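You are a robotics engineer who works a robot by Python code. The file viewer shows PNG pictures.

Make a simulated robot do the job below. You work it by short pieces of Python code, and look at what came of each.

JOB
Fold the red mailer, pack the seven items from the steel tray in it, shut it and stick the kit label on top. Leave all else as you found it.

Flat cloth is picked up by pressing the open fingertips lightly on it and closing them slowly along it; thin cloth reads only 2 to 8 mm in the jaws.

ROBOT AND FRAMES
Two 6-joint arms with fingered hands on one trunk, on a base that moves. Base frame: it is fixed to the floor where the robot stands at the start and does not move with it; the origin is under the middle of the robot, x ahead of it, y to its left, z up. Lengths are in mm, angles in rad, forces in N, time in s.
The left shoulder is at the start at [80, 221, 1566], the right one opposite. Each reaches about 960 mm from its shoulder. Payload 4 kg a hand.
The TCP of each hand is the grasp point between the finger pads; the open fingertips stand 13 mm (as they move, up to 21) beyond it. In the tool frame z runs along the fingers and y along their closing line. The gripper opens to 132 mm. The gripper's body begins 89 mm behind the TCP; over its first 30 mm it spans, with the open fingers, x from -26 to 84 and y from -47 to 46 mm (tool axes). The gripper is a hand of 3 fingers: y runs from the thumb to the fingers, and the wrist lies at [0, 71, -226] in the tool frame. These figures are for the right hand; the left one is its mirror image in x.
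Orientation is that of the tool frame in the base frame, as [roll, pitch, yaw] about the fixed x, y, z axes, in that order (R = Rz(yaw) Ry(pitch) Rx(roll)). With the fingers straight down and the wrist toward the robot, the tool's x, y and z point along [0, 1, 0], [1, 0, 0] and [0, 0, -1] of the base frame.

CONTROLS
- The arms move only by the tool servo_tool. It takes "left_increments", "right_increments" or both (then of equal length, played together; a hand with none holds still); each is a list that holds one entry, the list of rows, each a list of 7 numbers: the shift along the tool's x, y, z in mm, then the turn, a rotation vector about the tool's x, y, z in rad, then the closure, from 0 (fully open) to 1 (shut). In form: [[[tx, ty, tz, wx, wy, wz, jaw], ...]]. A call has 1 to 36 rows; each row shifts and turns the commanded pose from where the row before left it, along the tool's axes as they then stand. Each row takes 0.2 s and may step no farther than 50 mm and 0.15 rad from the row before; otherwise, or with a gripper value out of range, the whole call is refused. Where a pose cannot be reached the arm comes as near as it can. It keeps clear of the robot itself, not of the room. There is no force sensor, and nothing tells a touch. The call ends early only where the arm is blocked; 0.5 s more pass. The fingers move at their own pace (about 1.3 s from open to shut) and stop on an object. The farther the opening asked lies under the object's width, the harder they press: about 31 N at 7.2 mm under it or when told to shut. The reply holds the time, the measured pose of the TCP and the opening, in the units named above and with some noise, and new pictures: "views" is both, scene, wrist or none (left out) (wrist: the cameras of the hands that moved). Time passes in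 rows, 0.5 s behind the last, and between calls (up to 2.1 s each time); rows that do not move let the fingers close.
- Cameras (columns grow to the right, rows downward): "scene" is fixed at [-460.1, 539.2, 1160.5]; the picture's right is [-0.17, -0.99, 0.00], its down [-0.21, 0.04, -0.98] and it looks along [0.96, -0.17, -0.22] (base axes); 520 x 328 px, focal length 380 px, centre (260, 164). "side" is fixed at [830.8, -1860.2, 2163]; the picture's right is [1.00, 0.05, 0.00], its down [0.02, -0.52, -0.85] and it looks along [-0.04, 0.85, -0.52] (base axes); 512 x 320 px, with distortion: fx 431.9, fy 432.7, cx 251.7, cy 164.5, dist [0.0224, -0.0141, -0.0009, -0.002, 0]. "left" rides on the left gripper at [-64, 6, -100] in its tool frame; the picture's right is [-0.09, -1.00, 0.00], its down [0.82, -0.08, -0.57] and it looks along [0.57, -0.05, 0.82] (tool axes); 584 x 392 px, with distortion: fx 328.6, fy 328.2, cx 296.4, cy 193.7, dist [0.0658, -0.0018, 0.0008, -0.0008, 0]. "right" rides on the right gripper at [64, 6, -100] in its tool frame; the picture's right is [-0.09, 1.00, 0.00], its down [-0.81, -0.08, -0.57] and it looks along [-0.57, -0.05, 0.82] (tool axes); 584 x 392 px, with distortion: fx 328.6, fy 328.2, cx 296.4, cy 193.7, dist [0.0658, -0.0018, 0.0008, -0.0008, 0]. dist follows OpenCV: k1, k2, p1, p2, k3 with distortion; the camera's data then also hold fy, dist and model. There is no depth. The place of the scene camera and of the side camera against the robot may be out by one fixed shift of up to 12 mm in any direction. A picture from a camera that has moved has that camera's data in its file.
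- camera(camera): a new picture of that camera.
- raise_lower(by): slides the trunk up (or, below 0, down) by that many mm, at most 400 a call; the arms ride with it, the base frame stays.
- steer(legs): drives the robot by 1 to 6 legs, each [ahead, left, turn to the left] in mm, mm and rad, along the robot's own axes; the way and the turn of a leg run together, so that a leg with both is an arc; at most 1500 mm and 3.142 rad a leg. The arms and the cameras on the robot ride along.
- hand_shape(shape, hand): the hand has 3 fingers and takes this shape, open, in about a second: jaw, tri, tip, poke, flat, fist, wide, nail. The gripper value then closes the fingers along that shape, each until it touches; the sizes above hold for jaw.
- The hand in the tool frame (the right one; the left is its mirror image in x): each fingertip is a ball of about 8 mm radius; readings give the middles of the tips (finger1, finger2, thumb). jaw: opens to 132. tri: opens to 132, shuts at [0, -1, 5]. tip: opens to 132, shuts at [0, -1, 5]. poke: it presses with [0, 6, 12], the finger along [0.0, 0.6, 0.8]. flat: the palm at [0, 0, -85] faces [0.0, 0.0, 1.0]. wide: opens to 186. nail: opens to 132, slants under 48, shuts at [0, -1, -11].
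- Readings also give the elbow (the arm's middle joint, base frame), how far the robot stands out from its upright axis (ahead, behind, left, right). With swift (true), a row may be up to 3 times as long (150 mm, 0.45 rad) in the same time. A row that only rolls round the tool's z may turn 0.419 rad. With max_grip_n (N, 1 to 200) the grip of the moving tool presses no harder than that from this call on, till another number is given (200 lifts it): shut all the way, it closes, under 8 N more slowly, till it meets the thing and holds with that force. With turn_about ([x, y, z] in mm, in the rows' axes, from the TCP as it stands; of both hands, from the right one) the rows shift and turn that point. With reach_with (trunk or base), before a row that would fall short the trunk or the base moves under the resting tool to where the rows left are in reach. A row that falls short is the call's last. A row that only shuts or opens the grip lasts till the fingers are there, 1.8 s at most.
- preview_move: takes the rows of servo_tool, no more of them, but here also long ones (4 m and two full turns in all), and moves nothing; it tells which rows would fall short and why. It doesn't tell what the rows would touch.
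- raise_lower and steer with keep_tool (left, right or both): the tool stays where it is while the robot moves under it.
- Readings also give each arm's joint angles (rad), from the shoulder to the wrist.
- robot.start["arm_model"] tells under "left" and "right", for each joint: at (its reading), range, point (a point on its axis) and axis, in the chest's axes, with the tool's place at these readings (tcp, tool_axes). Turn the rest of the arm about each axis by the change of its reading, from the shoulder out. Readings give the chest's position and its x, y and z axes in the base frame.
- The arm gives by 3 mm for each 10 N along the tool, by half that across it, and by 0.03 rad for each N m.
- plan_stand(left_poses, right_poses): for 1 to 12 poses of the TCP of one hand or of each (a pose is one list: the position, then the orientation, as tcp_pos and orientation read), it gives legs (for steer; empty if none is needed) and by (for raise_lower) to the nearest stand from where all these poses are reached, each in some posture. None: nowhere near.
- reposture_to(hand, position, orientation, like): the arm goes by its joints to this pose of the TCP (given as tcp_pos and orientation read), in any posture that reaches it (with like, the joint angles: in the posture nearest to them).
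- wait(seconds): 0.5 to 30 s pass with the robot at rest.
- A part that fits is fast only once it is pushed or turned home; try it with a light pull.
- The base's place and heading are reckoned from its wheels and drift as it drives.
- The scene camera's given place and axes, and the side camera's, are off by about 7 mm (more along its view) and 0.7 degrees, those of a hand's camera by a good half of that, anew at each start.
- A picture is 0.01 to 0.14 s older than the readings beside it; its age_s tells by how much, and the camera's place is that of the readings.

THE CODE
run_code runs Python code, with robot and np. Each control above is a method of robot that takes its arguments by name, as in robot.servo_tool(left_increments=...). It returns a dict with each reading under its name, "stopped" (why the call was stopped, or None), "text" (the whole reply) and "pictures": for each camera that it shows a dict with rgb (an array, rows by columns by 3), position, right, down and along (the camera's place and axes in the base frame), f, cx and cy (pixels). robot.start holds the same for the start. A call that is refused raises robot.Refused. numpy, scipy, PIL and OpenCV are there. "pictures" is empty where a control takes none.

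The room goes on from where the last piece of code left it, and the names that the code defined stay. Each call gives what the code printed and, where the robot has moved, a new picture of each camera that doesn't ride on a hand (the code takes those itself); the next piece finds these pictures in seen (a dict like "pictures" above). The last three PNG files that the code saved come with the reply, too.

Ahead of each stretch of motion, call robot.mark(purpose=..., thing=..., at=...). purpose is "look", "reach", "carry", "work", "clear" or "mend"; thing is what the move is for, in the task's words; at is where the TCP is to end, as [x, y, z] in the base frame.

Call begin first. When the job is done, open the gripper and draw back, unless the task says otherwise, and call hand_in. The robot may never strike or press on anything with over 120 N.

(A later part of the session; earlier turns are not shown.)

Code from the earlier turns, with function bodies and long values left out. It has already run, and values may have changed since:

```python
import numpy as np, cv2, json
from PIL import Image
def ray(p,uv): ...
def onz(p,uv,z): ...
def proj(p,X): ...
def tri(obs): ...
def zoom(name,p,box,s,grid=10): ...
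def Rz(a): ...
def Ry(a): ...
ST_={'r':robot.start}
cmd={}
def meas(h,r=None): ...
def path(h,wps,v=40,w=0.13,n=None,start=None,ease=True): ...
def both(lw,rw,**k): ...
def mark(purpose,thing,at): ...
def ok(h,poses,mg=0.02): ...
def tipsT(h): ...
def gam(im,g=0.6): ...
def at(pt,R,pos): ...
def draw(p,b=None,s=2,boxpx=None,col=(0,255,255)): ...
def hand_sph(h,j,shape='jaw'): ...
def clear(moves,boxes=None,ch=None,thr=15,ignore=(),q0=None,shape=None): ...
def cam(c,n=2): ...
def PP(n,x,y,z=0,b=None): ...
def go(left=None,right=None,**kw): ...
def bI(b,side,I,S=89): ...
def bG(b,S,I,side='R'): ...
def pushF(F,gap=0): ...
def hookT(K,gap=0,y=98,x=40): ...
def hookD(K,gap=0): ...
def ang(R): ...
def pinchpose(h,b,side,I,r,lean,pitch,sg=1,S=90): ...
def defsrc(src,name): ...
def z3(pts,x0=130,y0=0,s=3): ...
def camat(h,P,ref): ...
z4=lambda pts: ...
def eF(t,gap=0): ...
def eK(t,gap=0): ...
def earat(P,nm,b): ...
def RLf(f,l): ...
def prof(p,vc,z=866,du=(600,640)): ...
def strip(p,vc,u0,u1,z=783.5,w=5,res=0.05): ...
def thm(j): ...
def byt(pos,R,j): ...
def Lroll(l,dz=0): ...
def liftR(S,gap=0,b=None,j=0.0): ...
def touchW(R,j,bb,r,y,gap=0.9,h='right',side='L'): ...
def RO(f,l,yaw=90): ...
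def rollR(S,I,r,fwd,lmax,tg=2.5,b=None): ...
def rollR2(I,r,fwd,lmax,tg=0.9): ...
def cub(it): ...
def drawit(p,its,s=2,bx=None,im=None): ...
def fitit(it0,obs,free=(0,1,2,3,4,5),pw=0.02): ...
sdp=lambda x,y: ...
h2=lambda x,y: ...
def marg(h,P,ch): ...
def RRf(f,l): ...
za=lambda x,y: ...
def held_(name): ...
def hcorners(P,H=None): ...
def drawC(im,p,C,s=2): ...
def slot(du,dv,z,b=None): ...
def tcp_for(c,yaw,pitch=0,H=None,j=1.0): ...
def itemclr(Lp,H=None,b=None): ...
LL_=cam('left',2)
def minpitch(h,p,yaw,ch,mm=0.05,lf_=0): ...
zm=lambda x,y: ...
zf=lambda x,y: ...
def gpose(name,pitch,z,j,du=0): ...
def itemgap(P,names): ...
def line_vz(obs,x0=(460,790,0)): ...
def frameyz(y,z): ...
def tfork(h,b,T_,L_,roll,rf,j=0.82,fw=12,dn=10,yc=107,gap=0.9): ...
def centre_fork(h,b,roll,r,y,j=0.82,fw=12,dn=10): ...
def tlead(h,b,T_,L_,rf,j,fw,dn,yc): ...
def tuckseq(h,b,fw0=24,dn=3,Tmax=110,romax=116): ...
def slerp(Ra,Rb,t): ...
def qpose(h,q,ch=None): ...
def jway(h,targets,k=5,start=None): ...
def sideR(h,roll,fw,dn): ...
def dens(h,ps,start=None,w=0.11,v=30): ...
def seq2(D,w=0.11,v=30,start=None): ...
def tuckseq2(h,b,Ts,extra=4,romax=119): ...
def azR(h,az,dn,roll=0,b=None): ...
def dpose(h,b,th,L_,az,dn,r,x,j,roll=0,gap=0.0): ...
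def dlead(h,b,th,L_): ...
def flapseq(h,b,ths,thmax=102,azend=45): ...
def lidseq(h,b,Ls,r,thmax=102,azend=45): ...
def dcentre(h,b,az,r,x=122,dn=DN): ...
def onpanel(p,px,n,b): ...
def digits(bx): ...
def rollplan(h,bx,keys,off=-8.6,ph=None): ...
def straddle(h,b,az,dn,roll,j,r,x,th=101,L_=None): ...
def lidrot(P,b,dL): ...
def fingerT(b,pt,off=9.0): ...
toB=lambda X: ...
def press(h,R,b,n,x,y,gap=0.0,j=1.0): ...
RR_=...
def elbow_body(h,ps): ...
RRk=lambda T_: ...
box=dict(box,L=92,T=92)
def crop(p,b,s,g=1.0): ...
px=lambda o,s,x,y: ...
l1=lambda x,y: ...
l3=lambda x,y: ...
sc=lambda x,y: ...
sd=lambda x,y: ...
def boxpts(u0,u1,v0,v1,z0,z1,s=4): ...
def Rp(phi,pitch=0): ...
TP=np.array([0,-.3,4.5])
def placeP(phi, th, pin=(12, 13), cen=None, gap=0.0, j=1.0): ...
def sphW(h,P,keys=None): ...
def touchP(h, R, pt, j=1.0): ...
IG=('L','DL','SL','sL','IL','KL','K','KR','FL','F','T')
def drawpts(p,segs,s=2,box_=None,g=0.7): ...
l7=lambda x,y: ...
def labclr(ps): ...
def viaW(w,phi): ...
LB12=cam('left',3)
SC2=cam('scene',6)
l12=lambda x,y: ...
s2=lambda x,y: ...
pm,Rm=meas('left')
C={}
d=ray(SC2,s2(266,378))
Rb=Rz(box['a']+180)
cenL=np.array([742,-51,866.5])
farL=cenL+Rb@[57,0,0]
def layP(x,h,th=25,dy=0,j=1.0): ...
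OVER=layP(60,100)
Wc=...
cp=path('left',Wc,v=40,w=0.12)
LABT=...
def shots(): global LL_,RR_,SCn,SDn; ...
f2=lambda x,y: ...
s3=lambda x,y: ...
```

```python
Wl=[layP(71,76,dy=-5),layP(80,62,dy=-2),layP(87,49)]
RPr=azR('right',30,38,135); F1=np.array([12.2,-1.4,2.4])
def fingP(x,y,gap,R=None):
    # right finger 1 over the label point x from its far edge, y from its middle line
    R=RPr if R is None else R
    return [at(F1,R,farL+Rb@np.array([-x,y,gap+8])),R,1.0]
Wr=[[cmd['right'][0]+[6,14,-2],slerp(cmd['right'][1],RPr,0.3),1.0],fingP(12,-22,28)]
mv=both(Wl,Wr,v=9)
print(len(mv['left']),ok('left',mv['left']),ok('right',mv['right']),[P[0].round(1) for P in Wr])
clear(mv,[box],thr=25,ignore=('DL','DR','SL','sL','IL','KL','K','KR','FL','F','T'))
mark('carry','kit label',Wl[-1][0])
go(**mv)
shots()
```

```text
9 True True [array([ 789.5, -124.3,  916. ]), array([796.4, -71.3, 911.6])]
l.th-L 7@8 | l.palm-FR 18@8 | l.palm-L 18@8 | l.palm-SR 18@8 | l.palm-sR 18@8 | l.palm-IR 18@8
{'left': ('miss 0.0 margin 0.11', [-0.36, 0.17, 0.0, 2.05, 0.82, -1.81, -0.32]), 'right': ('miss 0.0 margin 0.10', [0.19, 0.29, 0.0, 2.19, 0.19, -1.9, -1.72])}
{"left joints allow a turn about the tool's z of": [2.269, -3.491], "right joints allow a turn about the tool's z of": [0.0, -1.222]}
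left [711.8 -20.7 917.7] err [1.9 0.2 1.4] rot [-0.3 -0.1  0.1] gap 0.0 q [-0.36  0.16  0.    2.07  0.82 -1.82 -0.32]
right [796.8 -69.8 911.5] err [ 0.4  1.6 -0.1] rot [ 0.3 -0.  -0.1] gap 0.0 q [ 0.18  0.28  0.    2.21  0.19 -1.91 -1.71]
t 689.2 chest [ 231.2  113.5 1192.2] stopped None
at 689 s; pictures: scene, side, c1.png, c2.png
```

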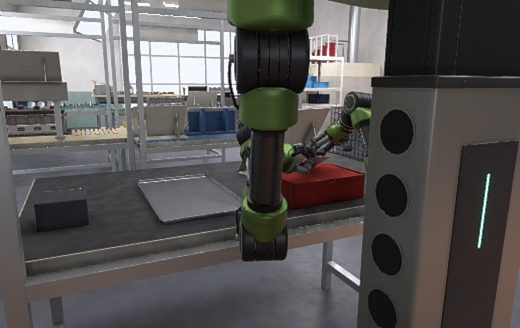

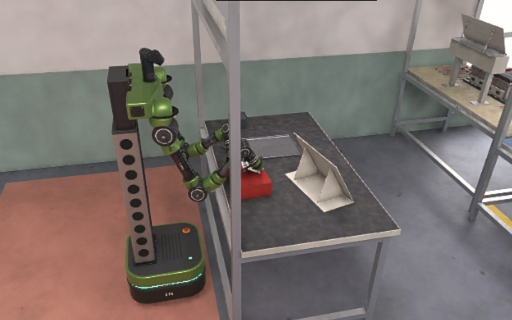

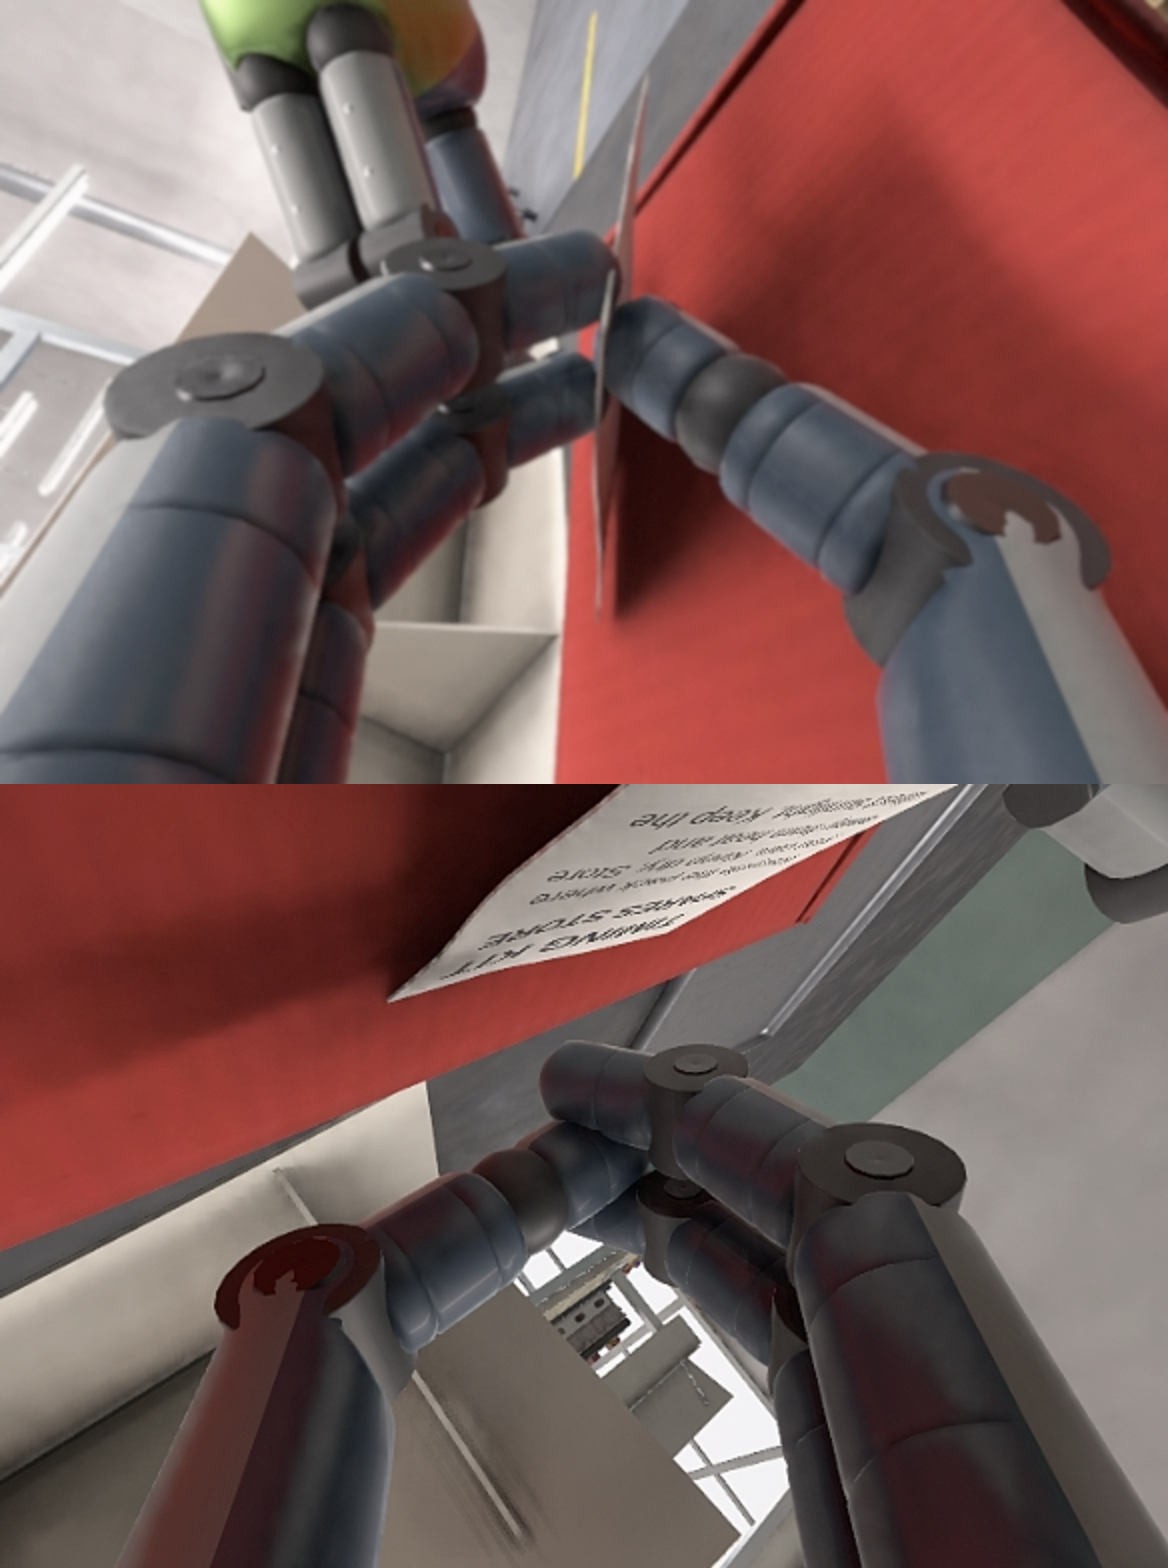

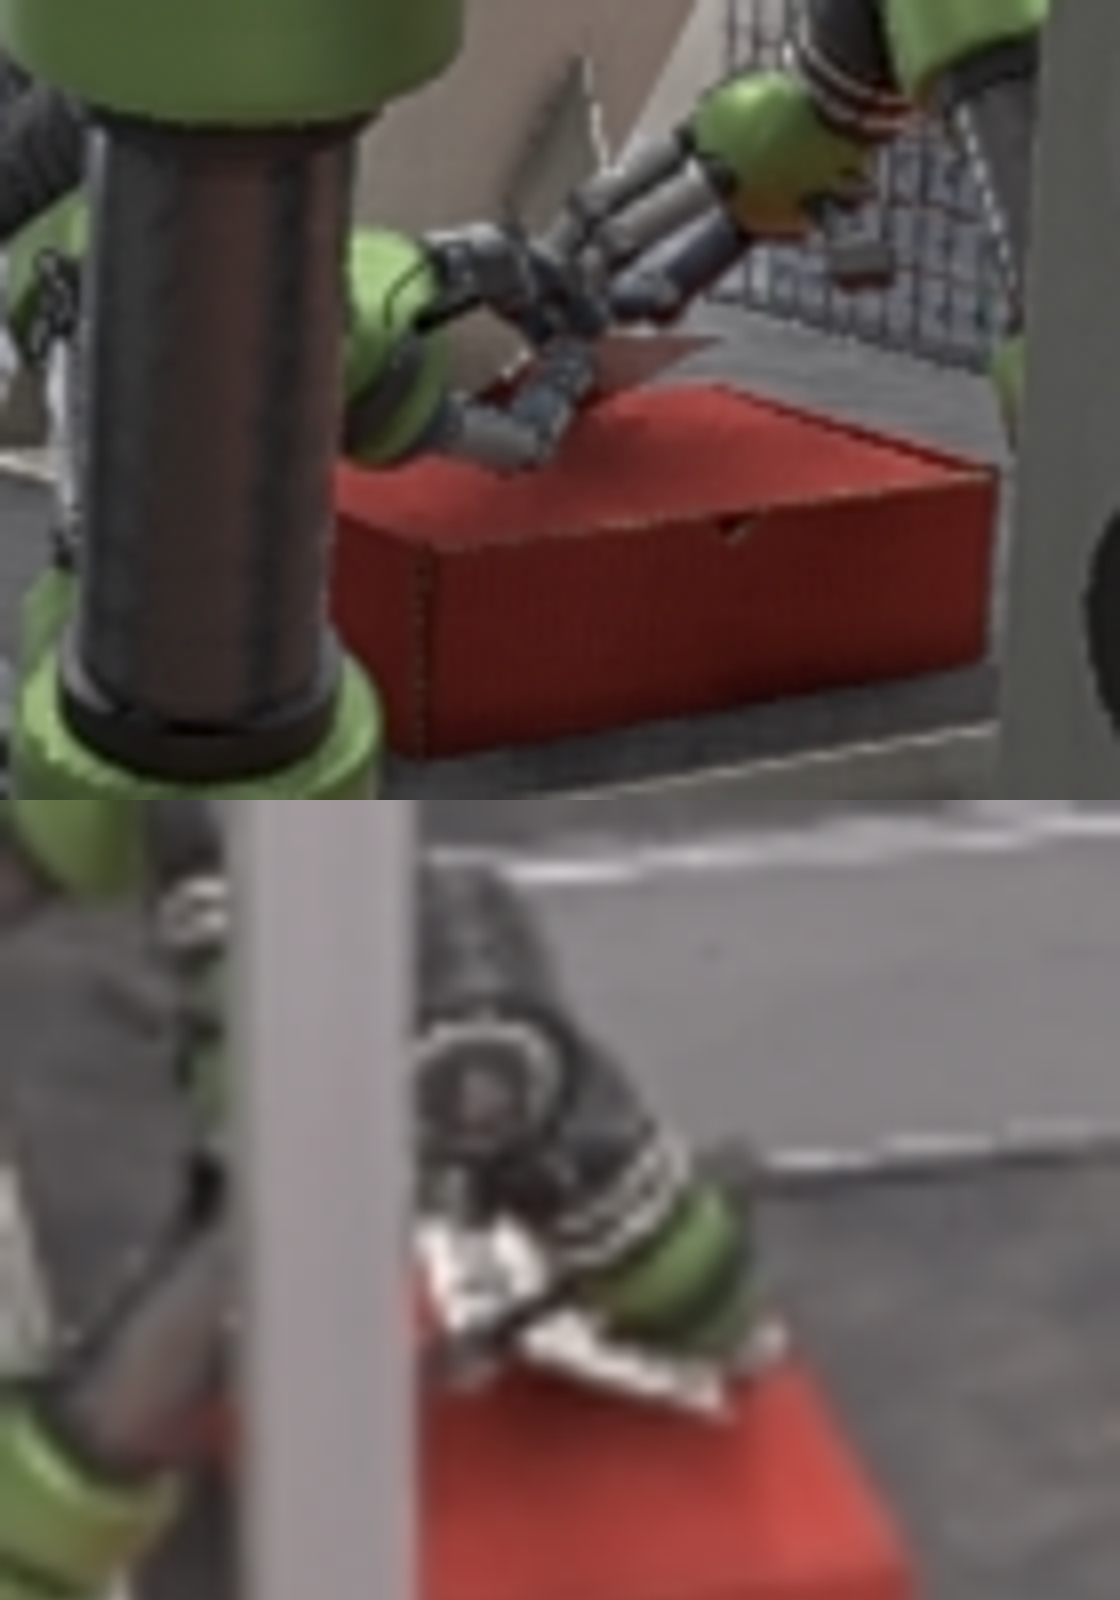

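```python
print('far corner',onz(RR_,f2(388,1001),866.5),tri([(RR_,f2(388,1001)),(SDn,px((215,135),16,733,615))]))
print('pinch side',tri([(LL_,f2(598,612)),(RR_,f2(672,932))]))
print('head other',tri([(LL_,f2(645,72)),(SCn,s3(725,340))]))
print(tipsT('right'),ST_['r']['right_fingertips'])
Wr=[fingP(11,-4,10),fingP(11,-2,-3)]
pr=path('right',Wr,v=7)
print(len(pr),ok('right',pr)); clear(dict(right=pr),[box],thr=30,ignore=('DL','DR','SL','sL','IL','KL','K','KR','FL','F','T','FR','SR','sR','IR'))
O=sphW('right',pr[-1]); print({k:(round((v[:,2]-v[:,3]).min()-866.5),v[np.argmin(v[:,2]-v[:,3]),:2].round()) for k,v in O.items()})
```

```text
far corner [794.9  -89.27 866.5 ] (array([799.73, -86.38, 863.57]), [array([1.5, 1.4]), array([-0. ,  0.1])])
pinch side (array([796.94, -11.94, 869.64]), [array([ 0.1, -0. ]), array([0.1, 0.1])])
head other (array([700.69, -92.81, 916.97]), [array([0.8, 0.6]), array([ 0. , -0.1])])
[[788.17 -69.72 902.44]
 [809.08 -70.97 915.78]
 [796.57 -69.48 912.53]] [[12.2, -1.4, 2.4], [-12.5, -3.6, 1.1], [-0.4, 0.9, -0.5]]
7 True
r.f1tip-L 0@6 | r.th-L 3@6 | r.thtip-L 5@6 | l.th-L 7@6 | r.f2tip-L 13@6 | r.f1-L 15@6 | l.palm-L 18@0 | l.arm-right arm 25@6 | r.cam-L 27@6 | l.thtip-L 29@6 | r.f2-L 29@6
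{'right': ('miss 0.0 margin 0.11', [0.14, 0.22, 0.0, 2.17, 0.15, -1.81, -1.7])}
{'f1tip': (-2, array([787., -49.])), 'f1': (14, array([775., -48.])), 'f2tip': (11, array([807., -48.])), 'f2': (27, array([795., -46.])), 'thtip': (3, array([800., -72.])), 'th': (1, array([800., -72.])), 'palm': (43, array([ 764., -146.])), 'cam': (25, array([ 699., -122.])), 'neck': (84, array([ 733., -134.]))}
at 689 s; pictures: none, as the robot has not moved
```

```python
RPr=azR('right',30,42,143)
Wr=[fingP(13,-5,12),fingP(13,-2,-3.5)]
pr=path('right',Wr,v=7)
O=sphW('right',pr[-1]); print({k:(round((v[:,2]-v[:,3]).min()-866.5),v[np.argmin(v[:,2]-v[:,3]),:2].round()) for k,v in O.items()})
clear(dict(right=pr),[box],thr=30,ignore=('DL','DR','SL','sL','IL','KL','K','KR','FL','F','T','FR','SR','sR','IR'))
assert ok('right',pr)
mark('work','kit label',Wr[-1][0])
go(right=pr)
print(tipsT('right'),ST_['r']['right_fingertips'],ST_['r']['left_fingertips'])
shots()
```

```text
{'f1tip': (-3, array([785., -49.])), 'f1': (12, array([772., -47.])), 'f2tip': (11, array([804., -45.])), 'f2': (26, array([790., -42.])), 'thtip': (3, array([796., -48.])), 'th': (4, array([799., -70.])), 'palm': (52, array([ 766., -140.])), 'cam': (27, array([ 701., -126.])), 'neck': (89, array([ 731., -127.]))}
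r.f1tip-L -1@6 | r.thtip-L 5@6 | r.th-L 5@6 | l.th-L 7@6 | r.f2tip-L 13@6 | r.f1-L 14@6 | l.palm-L 18@0 | l.arm-right arm 19@6 | r.f2-L 28@6 | l.thtip-L 29@6 | r.cam-L 29@6
{'right': ('miss 0.0 margin 0.11', [0.11, 0.22, 0.0, 2.19, 0.1, -1.77, -1.83])}
{"right joints allow a turn about the tool's z of": [0.349, -1.047]}
left [712.3 -20.3 916.9] err [2.5 0.5 0.6] rot [-0.1 -0.1  0.2] gap 0.0 q [-0.36  0.16  0.    2.06  0.82 -1.81 -0.32]
right [794.3 -48.8 885.6] err [0.3 0.8 5.1] rot [ 0.4 -0.3 -0. ] gap 0.0 q [ 0.11  0.22  0.    2.21  0.1  -1.78 -1.82]
t 690.9 chest [ 231.   112.3 1193.1] stopped None
[[785.28 -49.86 877.15]
 [805.55 -48.85 890.72]
 [793.98 -48.37 886.58]] [[12.3, 0.1, 1.7], [-11.8, -3.6, 0.5], [-0.4, 0.9, -0.5]] [[-11.5, 6.5, 4.8], [12.2, 5.5, 4.6], [-0.5, -6.4, 4.8]]
at 691 s; pictures: scene, side, c1.png, c2.png
```

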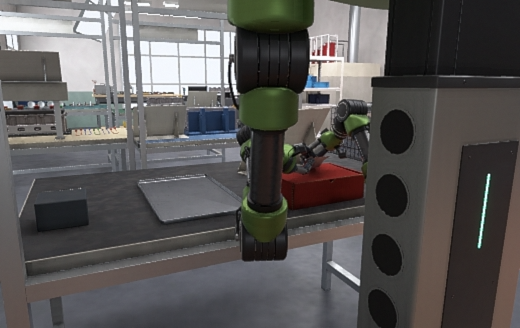

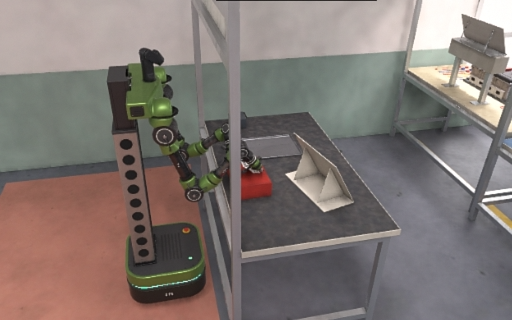

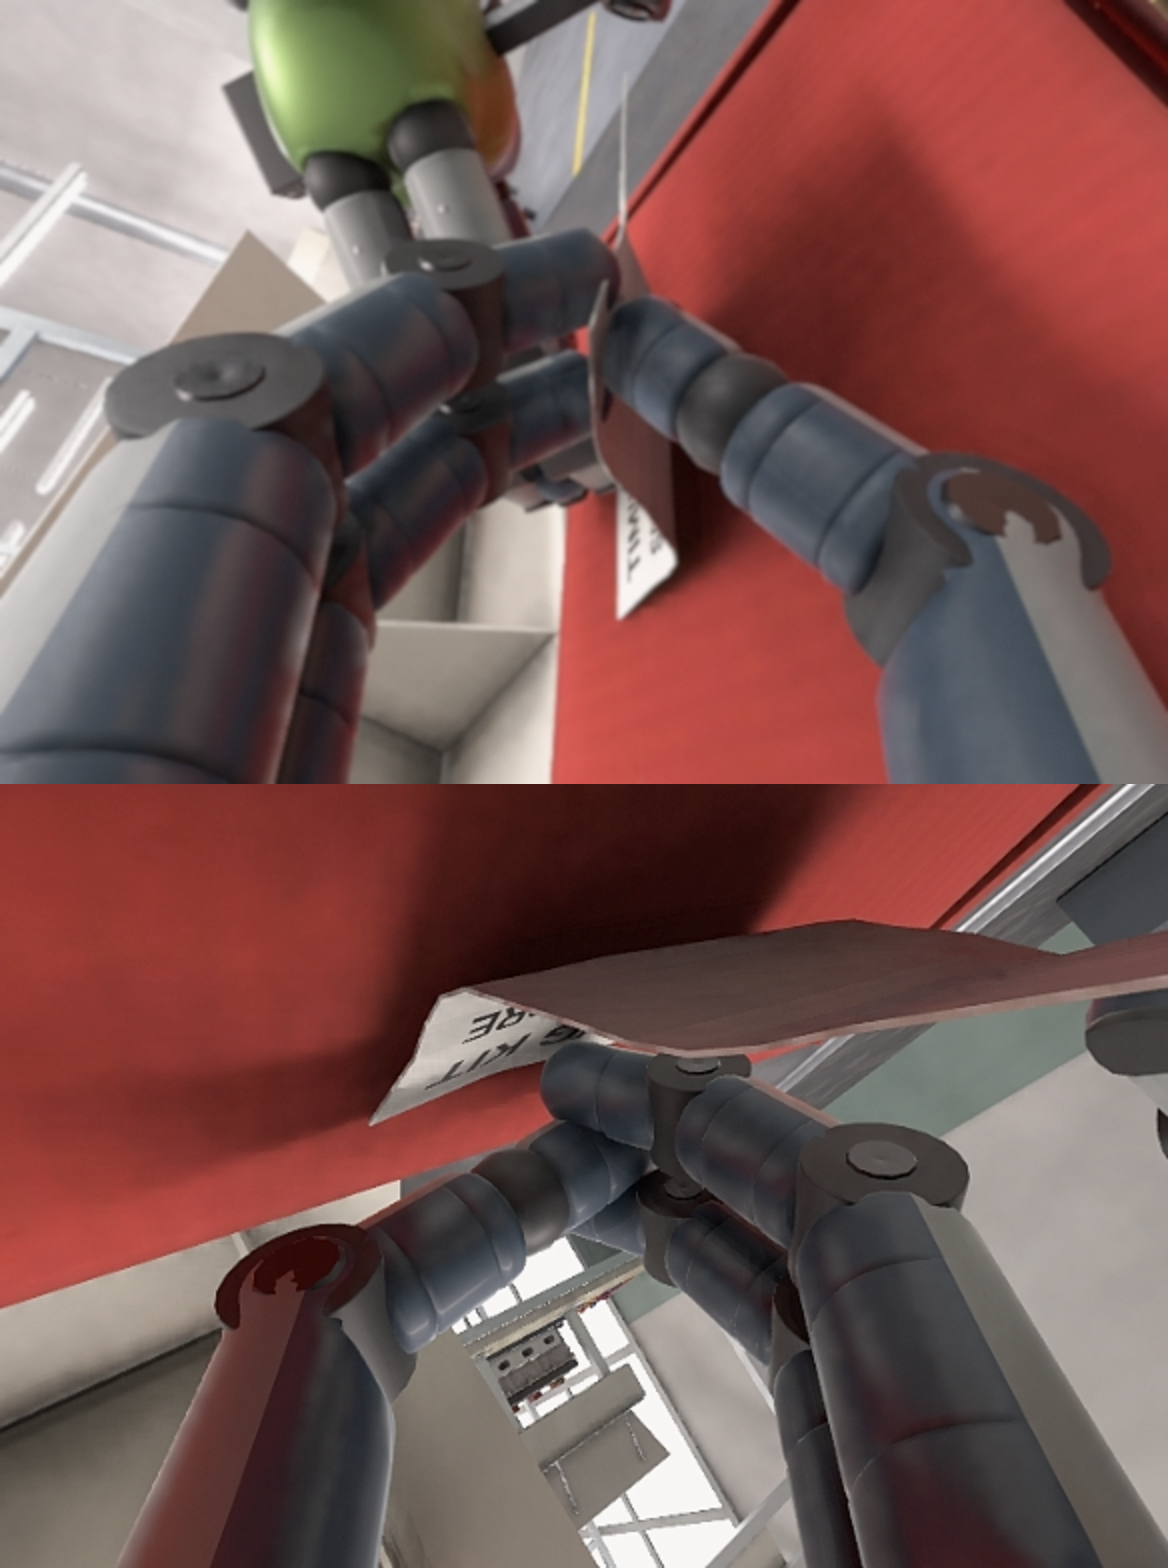

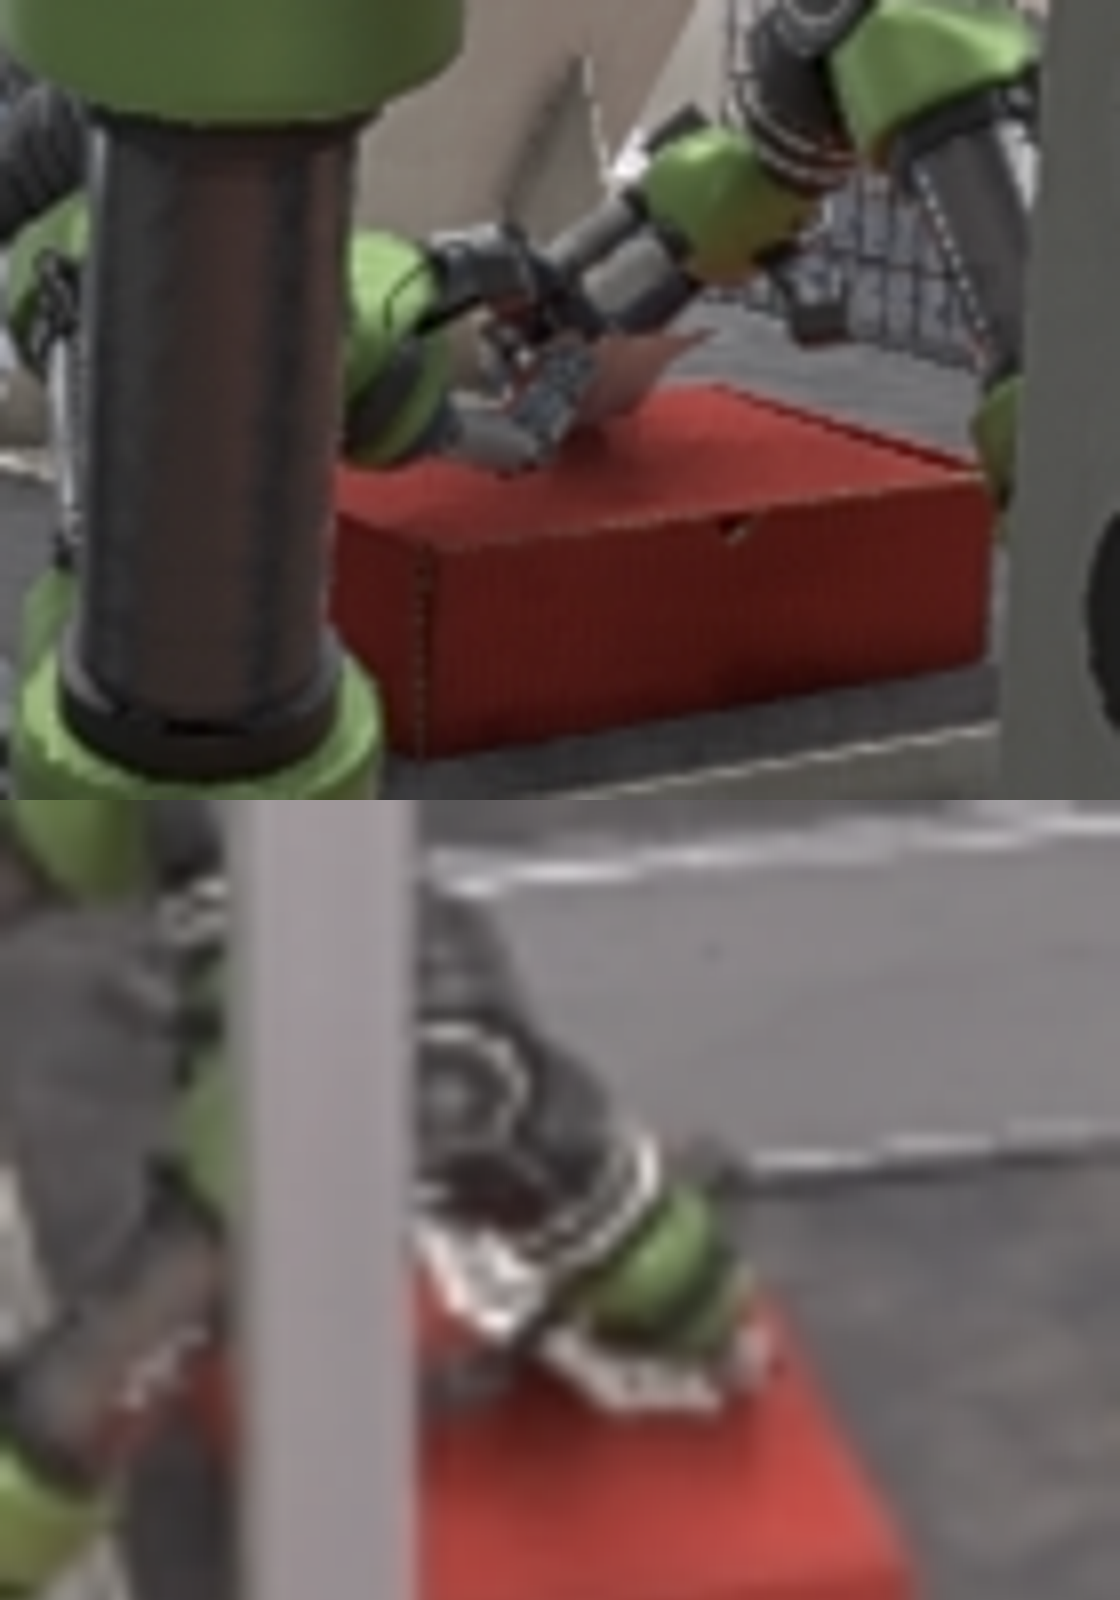

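```python
p,R,_=cmd['left']
Wl=[[p+[0,0,8],R,0.87],[p+[-6,30,10],R,0.87],[p+[10,75,30],R,0.87]]
pl=[[p+[0,0,4],R,0.93],Wl[0]]+path('left',Wl[1:],start=Wl[0],v=18)
print(len(pl),ok('left',pl)); clear(dict(left=pl),[box],thr=20,ignore=('DL','SL','sL','IL','KL','K','KR','FL','F','T'))
assert ok('left',pl)
mark('clear','kit label',Wl[-1][0])
go(left=pl)
shots()
```

```text
8 True
r.f1tip-L -1@7 | l.th-L 4@0 | r.thtip-L 5@7 | r.th-L 5@0 | r.f2tip-L 13@7 | r.f1-L 14@7 | l.th-DR 15@4 | l.arm-right arm 15@0 | l.th-sR 17@5 | l.th-IR 17@5 | l.th-FR 19@5
{'left': ('miss 0.0 margin 0.02', [-0.17, 0.19, 0.0, 2.12, 0.94, -1.99, -0.35])}
{"left joints allow a turn about the tool's z of": [2.443, -3.665]}
left [720.5  53.  946.7] err [ 0.7 -1.2  0.4] rot [-0.2 -0.1  0.1] gap 17.3 q [-0.17  0.18  0.    2.14  0.94 -1.99 -0.34]
right [794.  -49.3 882.4] err [-0.1  0.3  1.9] rot [ 0.2 -0.2  0. ] gap 0.0 q [ 0.11  0.21  0.    2.21  0.1  -1.78 -1.82]
t 693.0 chest [ 230.7  112.6 1192.9] stopped None
at 693 s; pictures: scene, side, c1.png, c2.png
```

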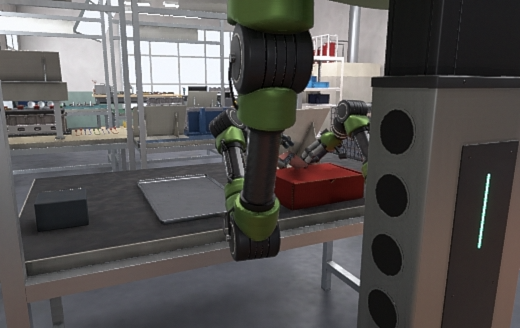

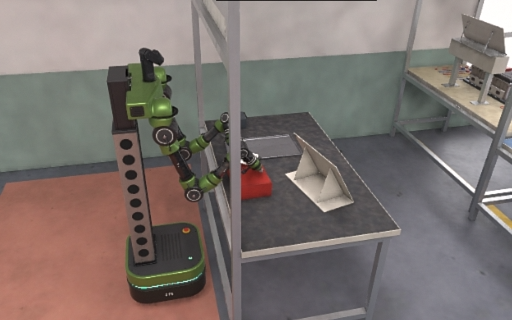

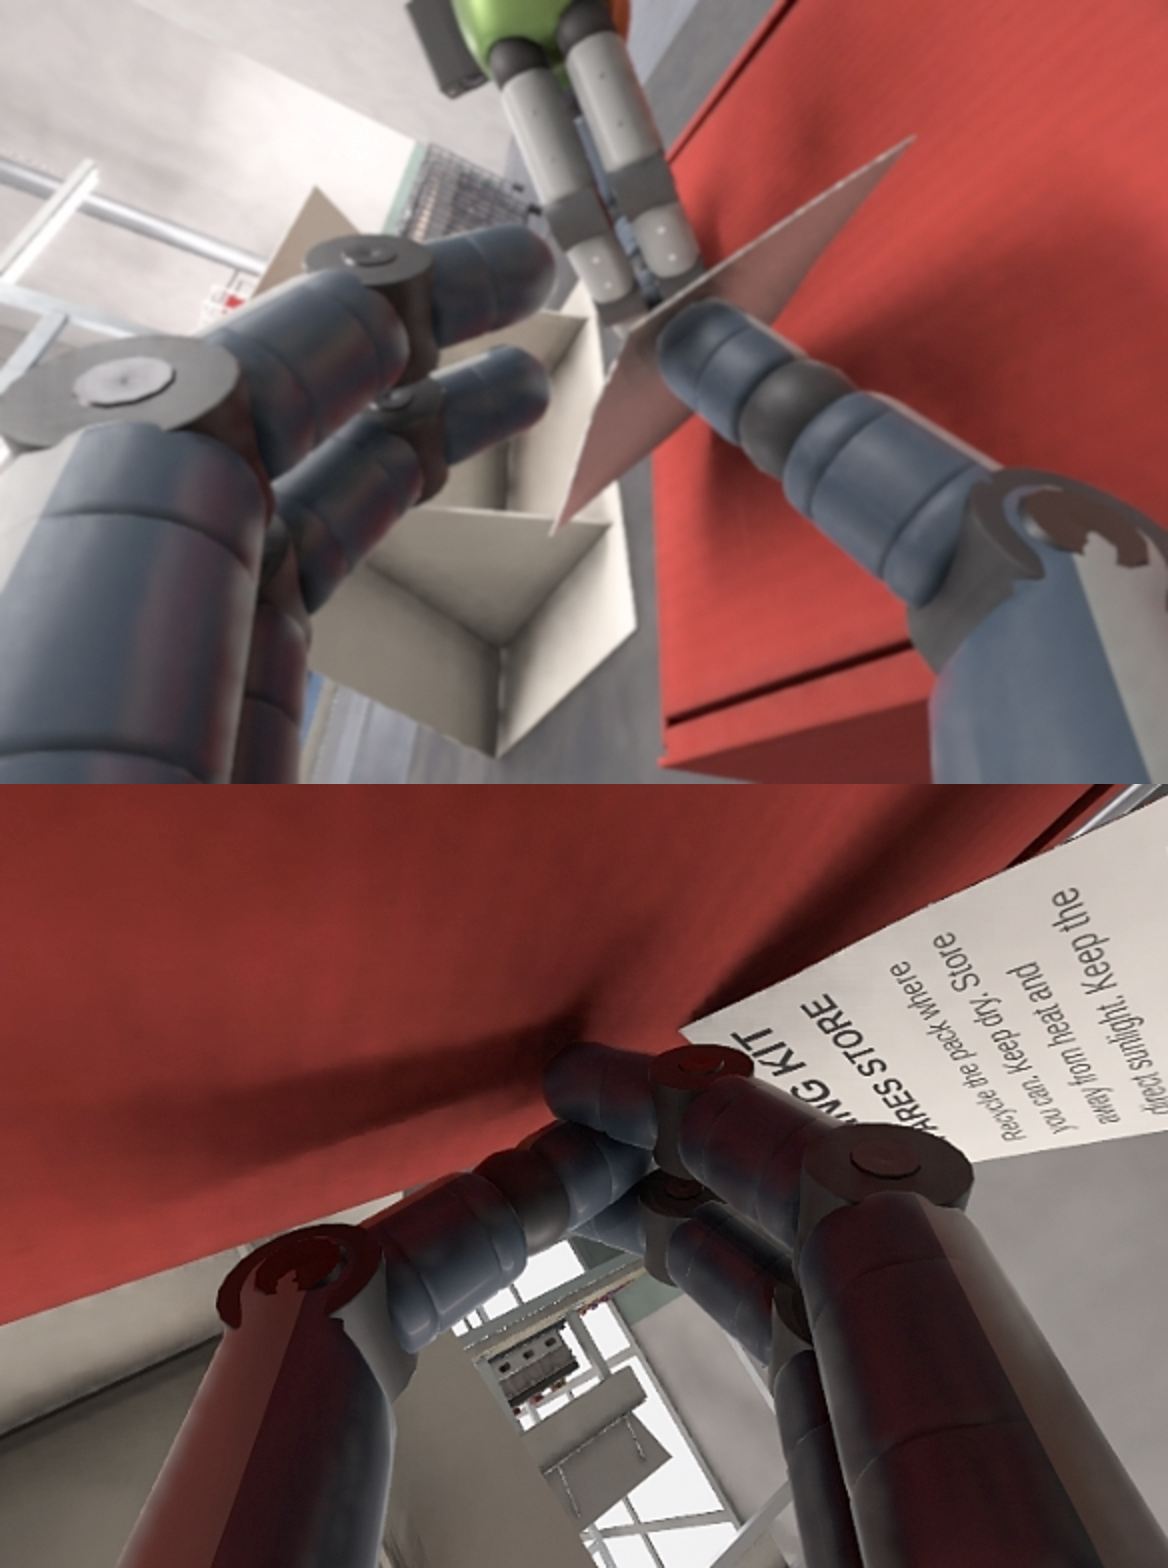

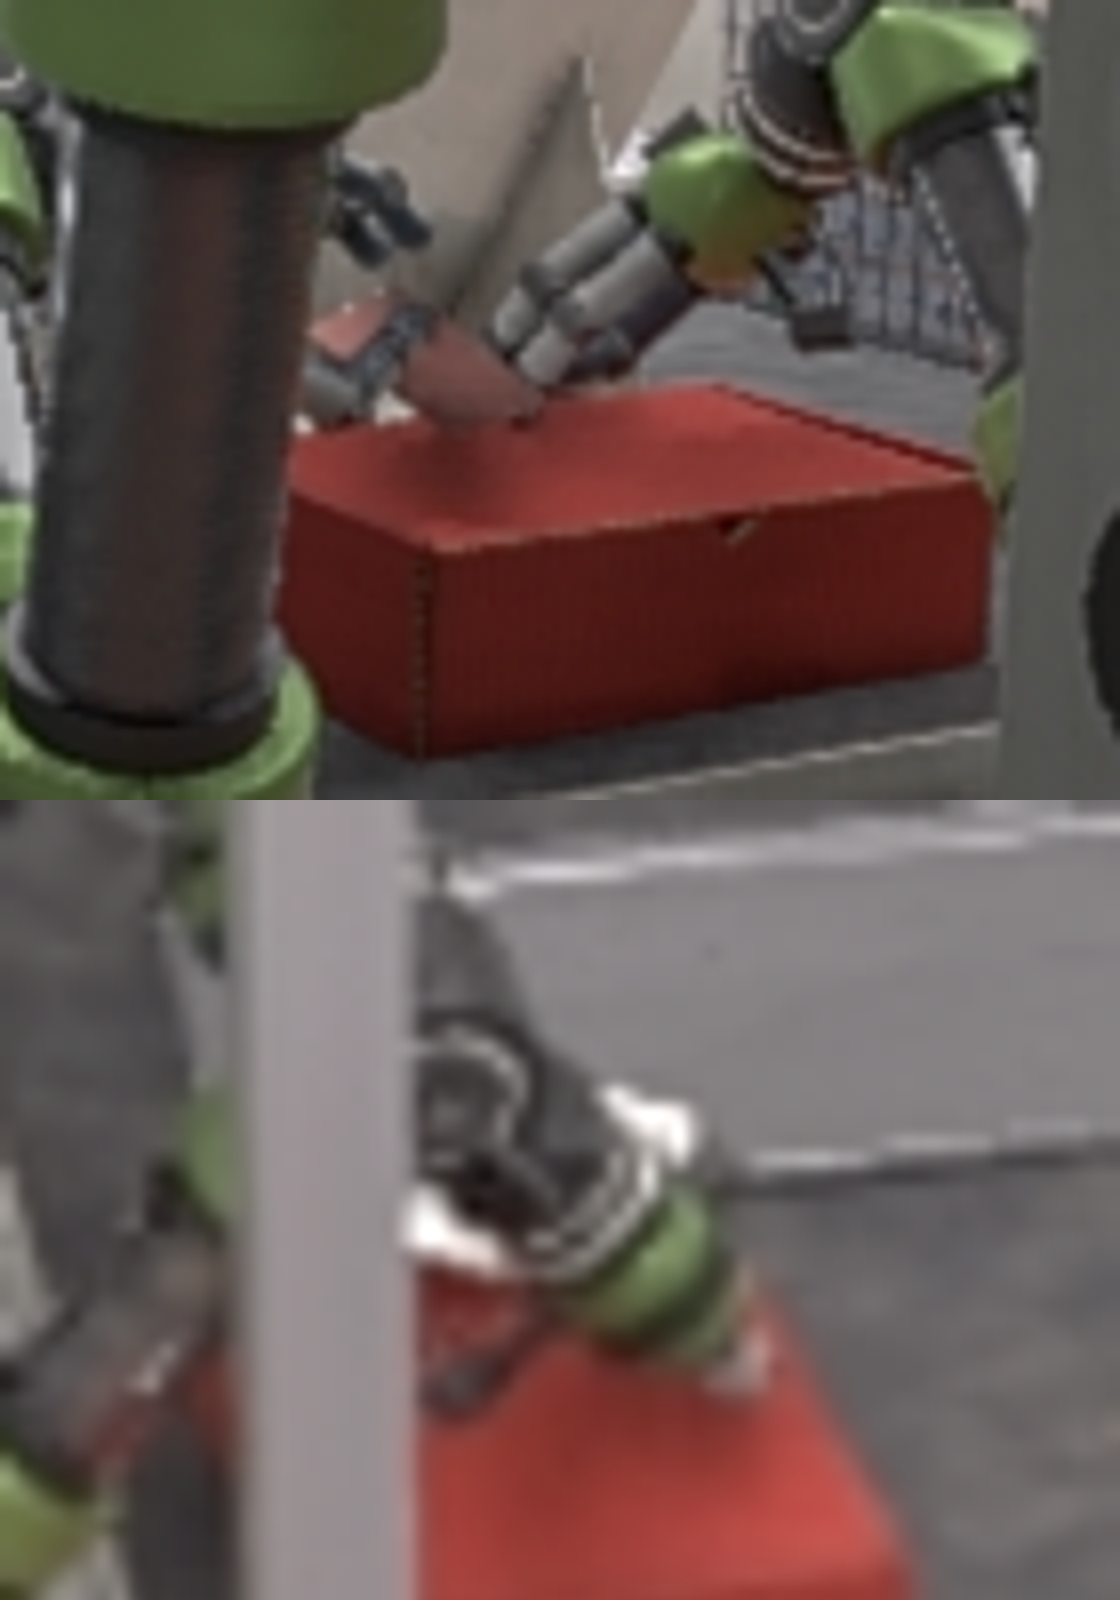

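```python
print(tipsT('left'),tipsT('right'),ST_['r']['left_fingertips'],ST_['r']['right_fingertips'])
LL_=cam('left',5); RR_=cam('right',5); SCn=cam('scene',10); SDn=cam('side',8)
zoom('d1.png',dict(rgb=gam(LL_['rgb'],0.7)),(255,55,475,280),5)
zoom('d2.png',dict(rgb=gam(SCn['rgb'],0.7)),(272,132,322,182),20)
zoom('d3.png',dict(rgb=gam(RR_['rgb'],0.7)),(260,0,584,220),4)
```

```text
[[717.95  45.28 966.92]
 [739.19  52.41 955.26]
 [713.99  48.17 929.67]] [[784.9  -50.41 873.98]
 [805.21 -49.36 887.49]
 [793.63 -48.89 883.38]] [[-12.8, 17.1, 4.3], [12.4, 15.6, 4.9], [-0.2, -18.3, 4.6]] [[12.3, 0.1, 1.7], [-11.8, -3.6, 0.5], [-0.4, 0.9, -0.5]]
at 693 s; pictures: d1.png, d2.png, d3.png
```

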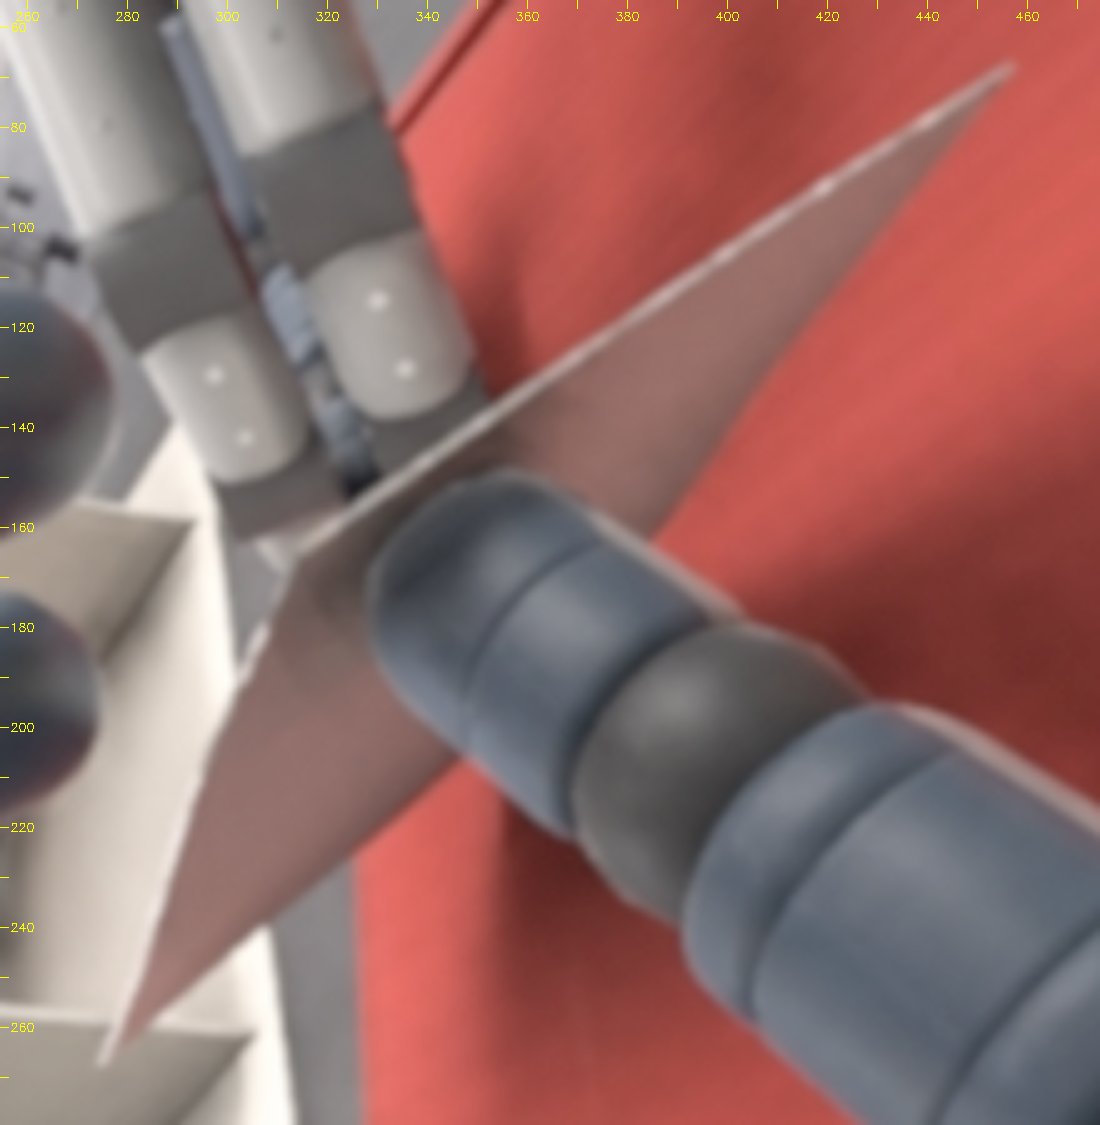

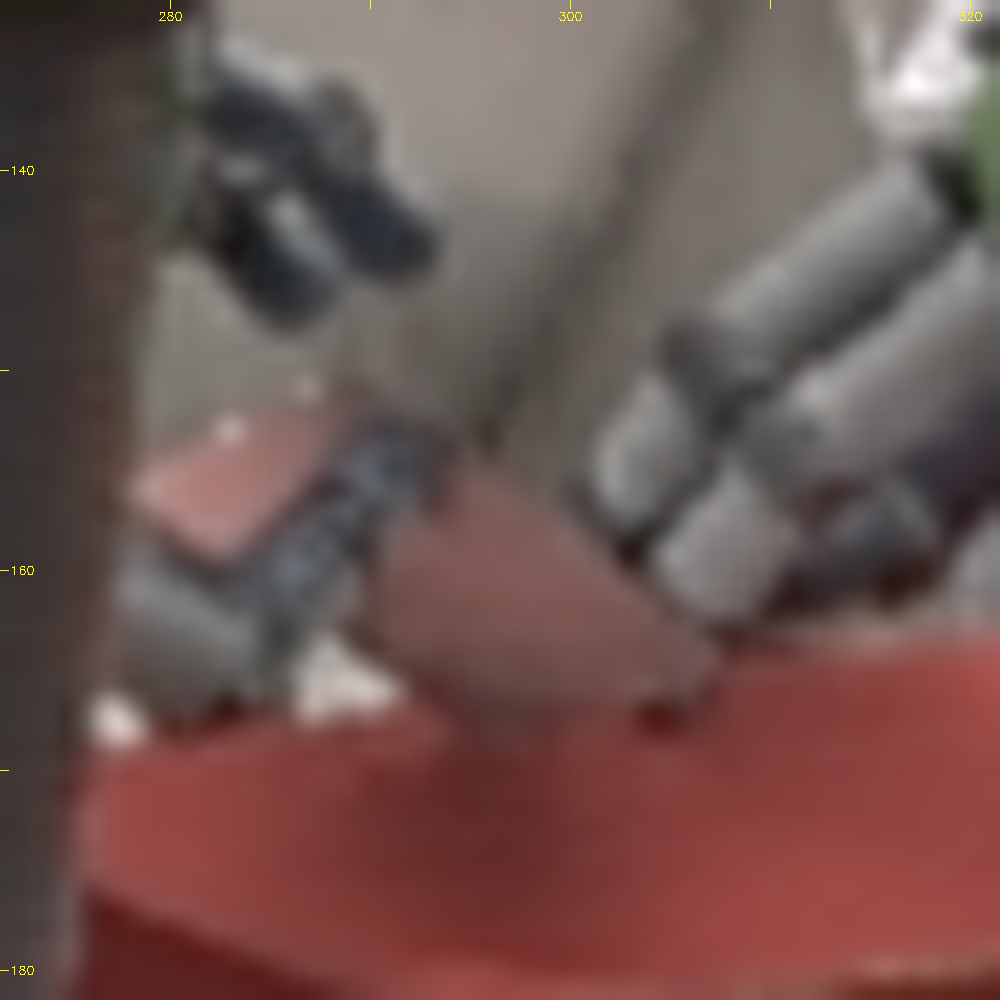

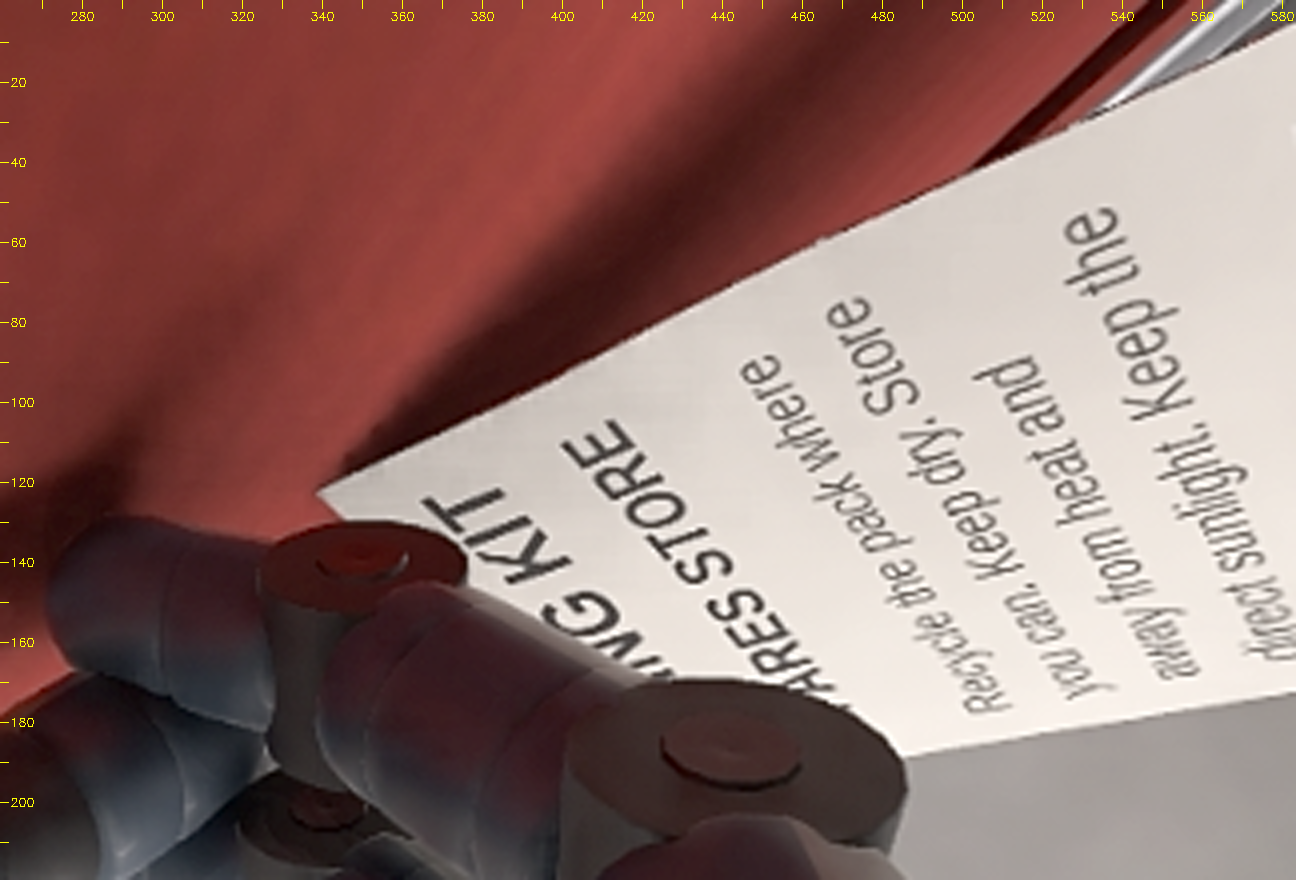

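```python
A=lambda *x:np.array(x,float)
HO=tri([(LL_,A(457,67.5)),(SCn,A(307.5,165))]); HP=tri([(LL_,A(314,166)),(SCn,A(289,150.5))]); EP=tri([(LL_,A(274.5,267.5)),(SCn,A(278,156))]); EO=tri([(RR_,A(338.5,122.5)),(SCn,A(296,168.5))])
for n,x in (('HO',HO),('HP',HP),('EP',EP),('EO',EO)): print(n,x)
print('EO on lid',onz(RR_,A(338.5,122.5),866),onz(RR_,A(338.5,122.5),867.5))
Q=np.array([HO[0],HP[0],EP[0],EO[0]]); print([round(np.linalg.norm(Q[i]-Q[(i+1)%4]),1) for i in range(4)])
n=np.linalg.svd(Q-Q.mean(0))[2][2]; n*=np.sign(n[2]); print('normal',n.round(2),np.degrees(np.arccos(n[2])),'off plane',((Q-Q.mean(0))@n).round(1))
th=tipsT('left')[2]; print('thumb to plane',(th-Q.mean(0))@n, 'from head edge',(th-Q[1])@((Q[2]-Q[1])/np.linalg.norm(Q[2]-Q[1])),'from side',(th-Q[1])@((Q[0]-Q[1])/np.linalg.norm(Q[0]-Q[1])))
print([PP('L',x,y,0,box).round() for x,y in ((0,128),(0,-128),(182,128),(182,-128))])
```

```text
HO (array([684.99,   2.47, 901.48]), [array([-0.3, -0.6]), array([-0.1,  0.1])])
HP (array([716.78,  50.95, 945.7 ]), [array([0.2, 0.3]), array([ 0., -0.])])
EP (array([818.86,  37.08, 909.33]), [array([ 1.2, -2.7]), array([-0.5, -0.1])])
EO (array([788.53, -18.71, 865.88]), [array([1.1, 2.4]), array([0.1, 0.3])])
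EO on lid [786.15 -21.39 866.  ] [783.55 -24.66 867.5 ]
[72.9, 109.2, 76.9, 111.5]
normal [ 0.13 -0.68  0.72] 44.087723499412505 off plane [-1.5  1.5 -1.4  1.4]
thumb to plane -8.496265651115174 from head edge 3.0875987579574637 from side 12.788671289344114
[array([828.,  80., 865.]), array([ 838., -176.,  865.]), array([646.,  74., 865.]), array([ 656., -182.,  865.])]
at 693 s; pictures: none, as the robot has not moved
```

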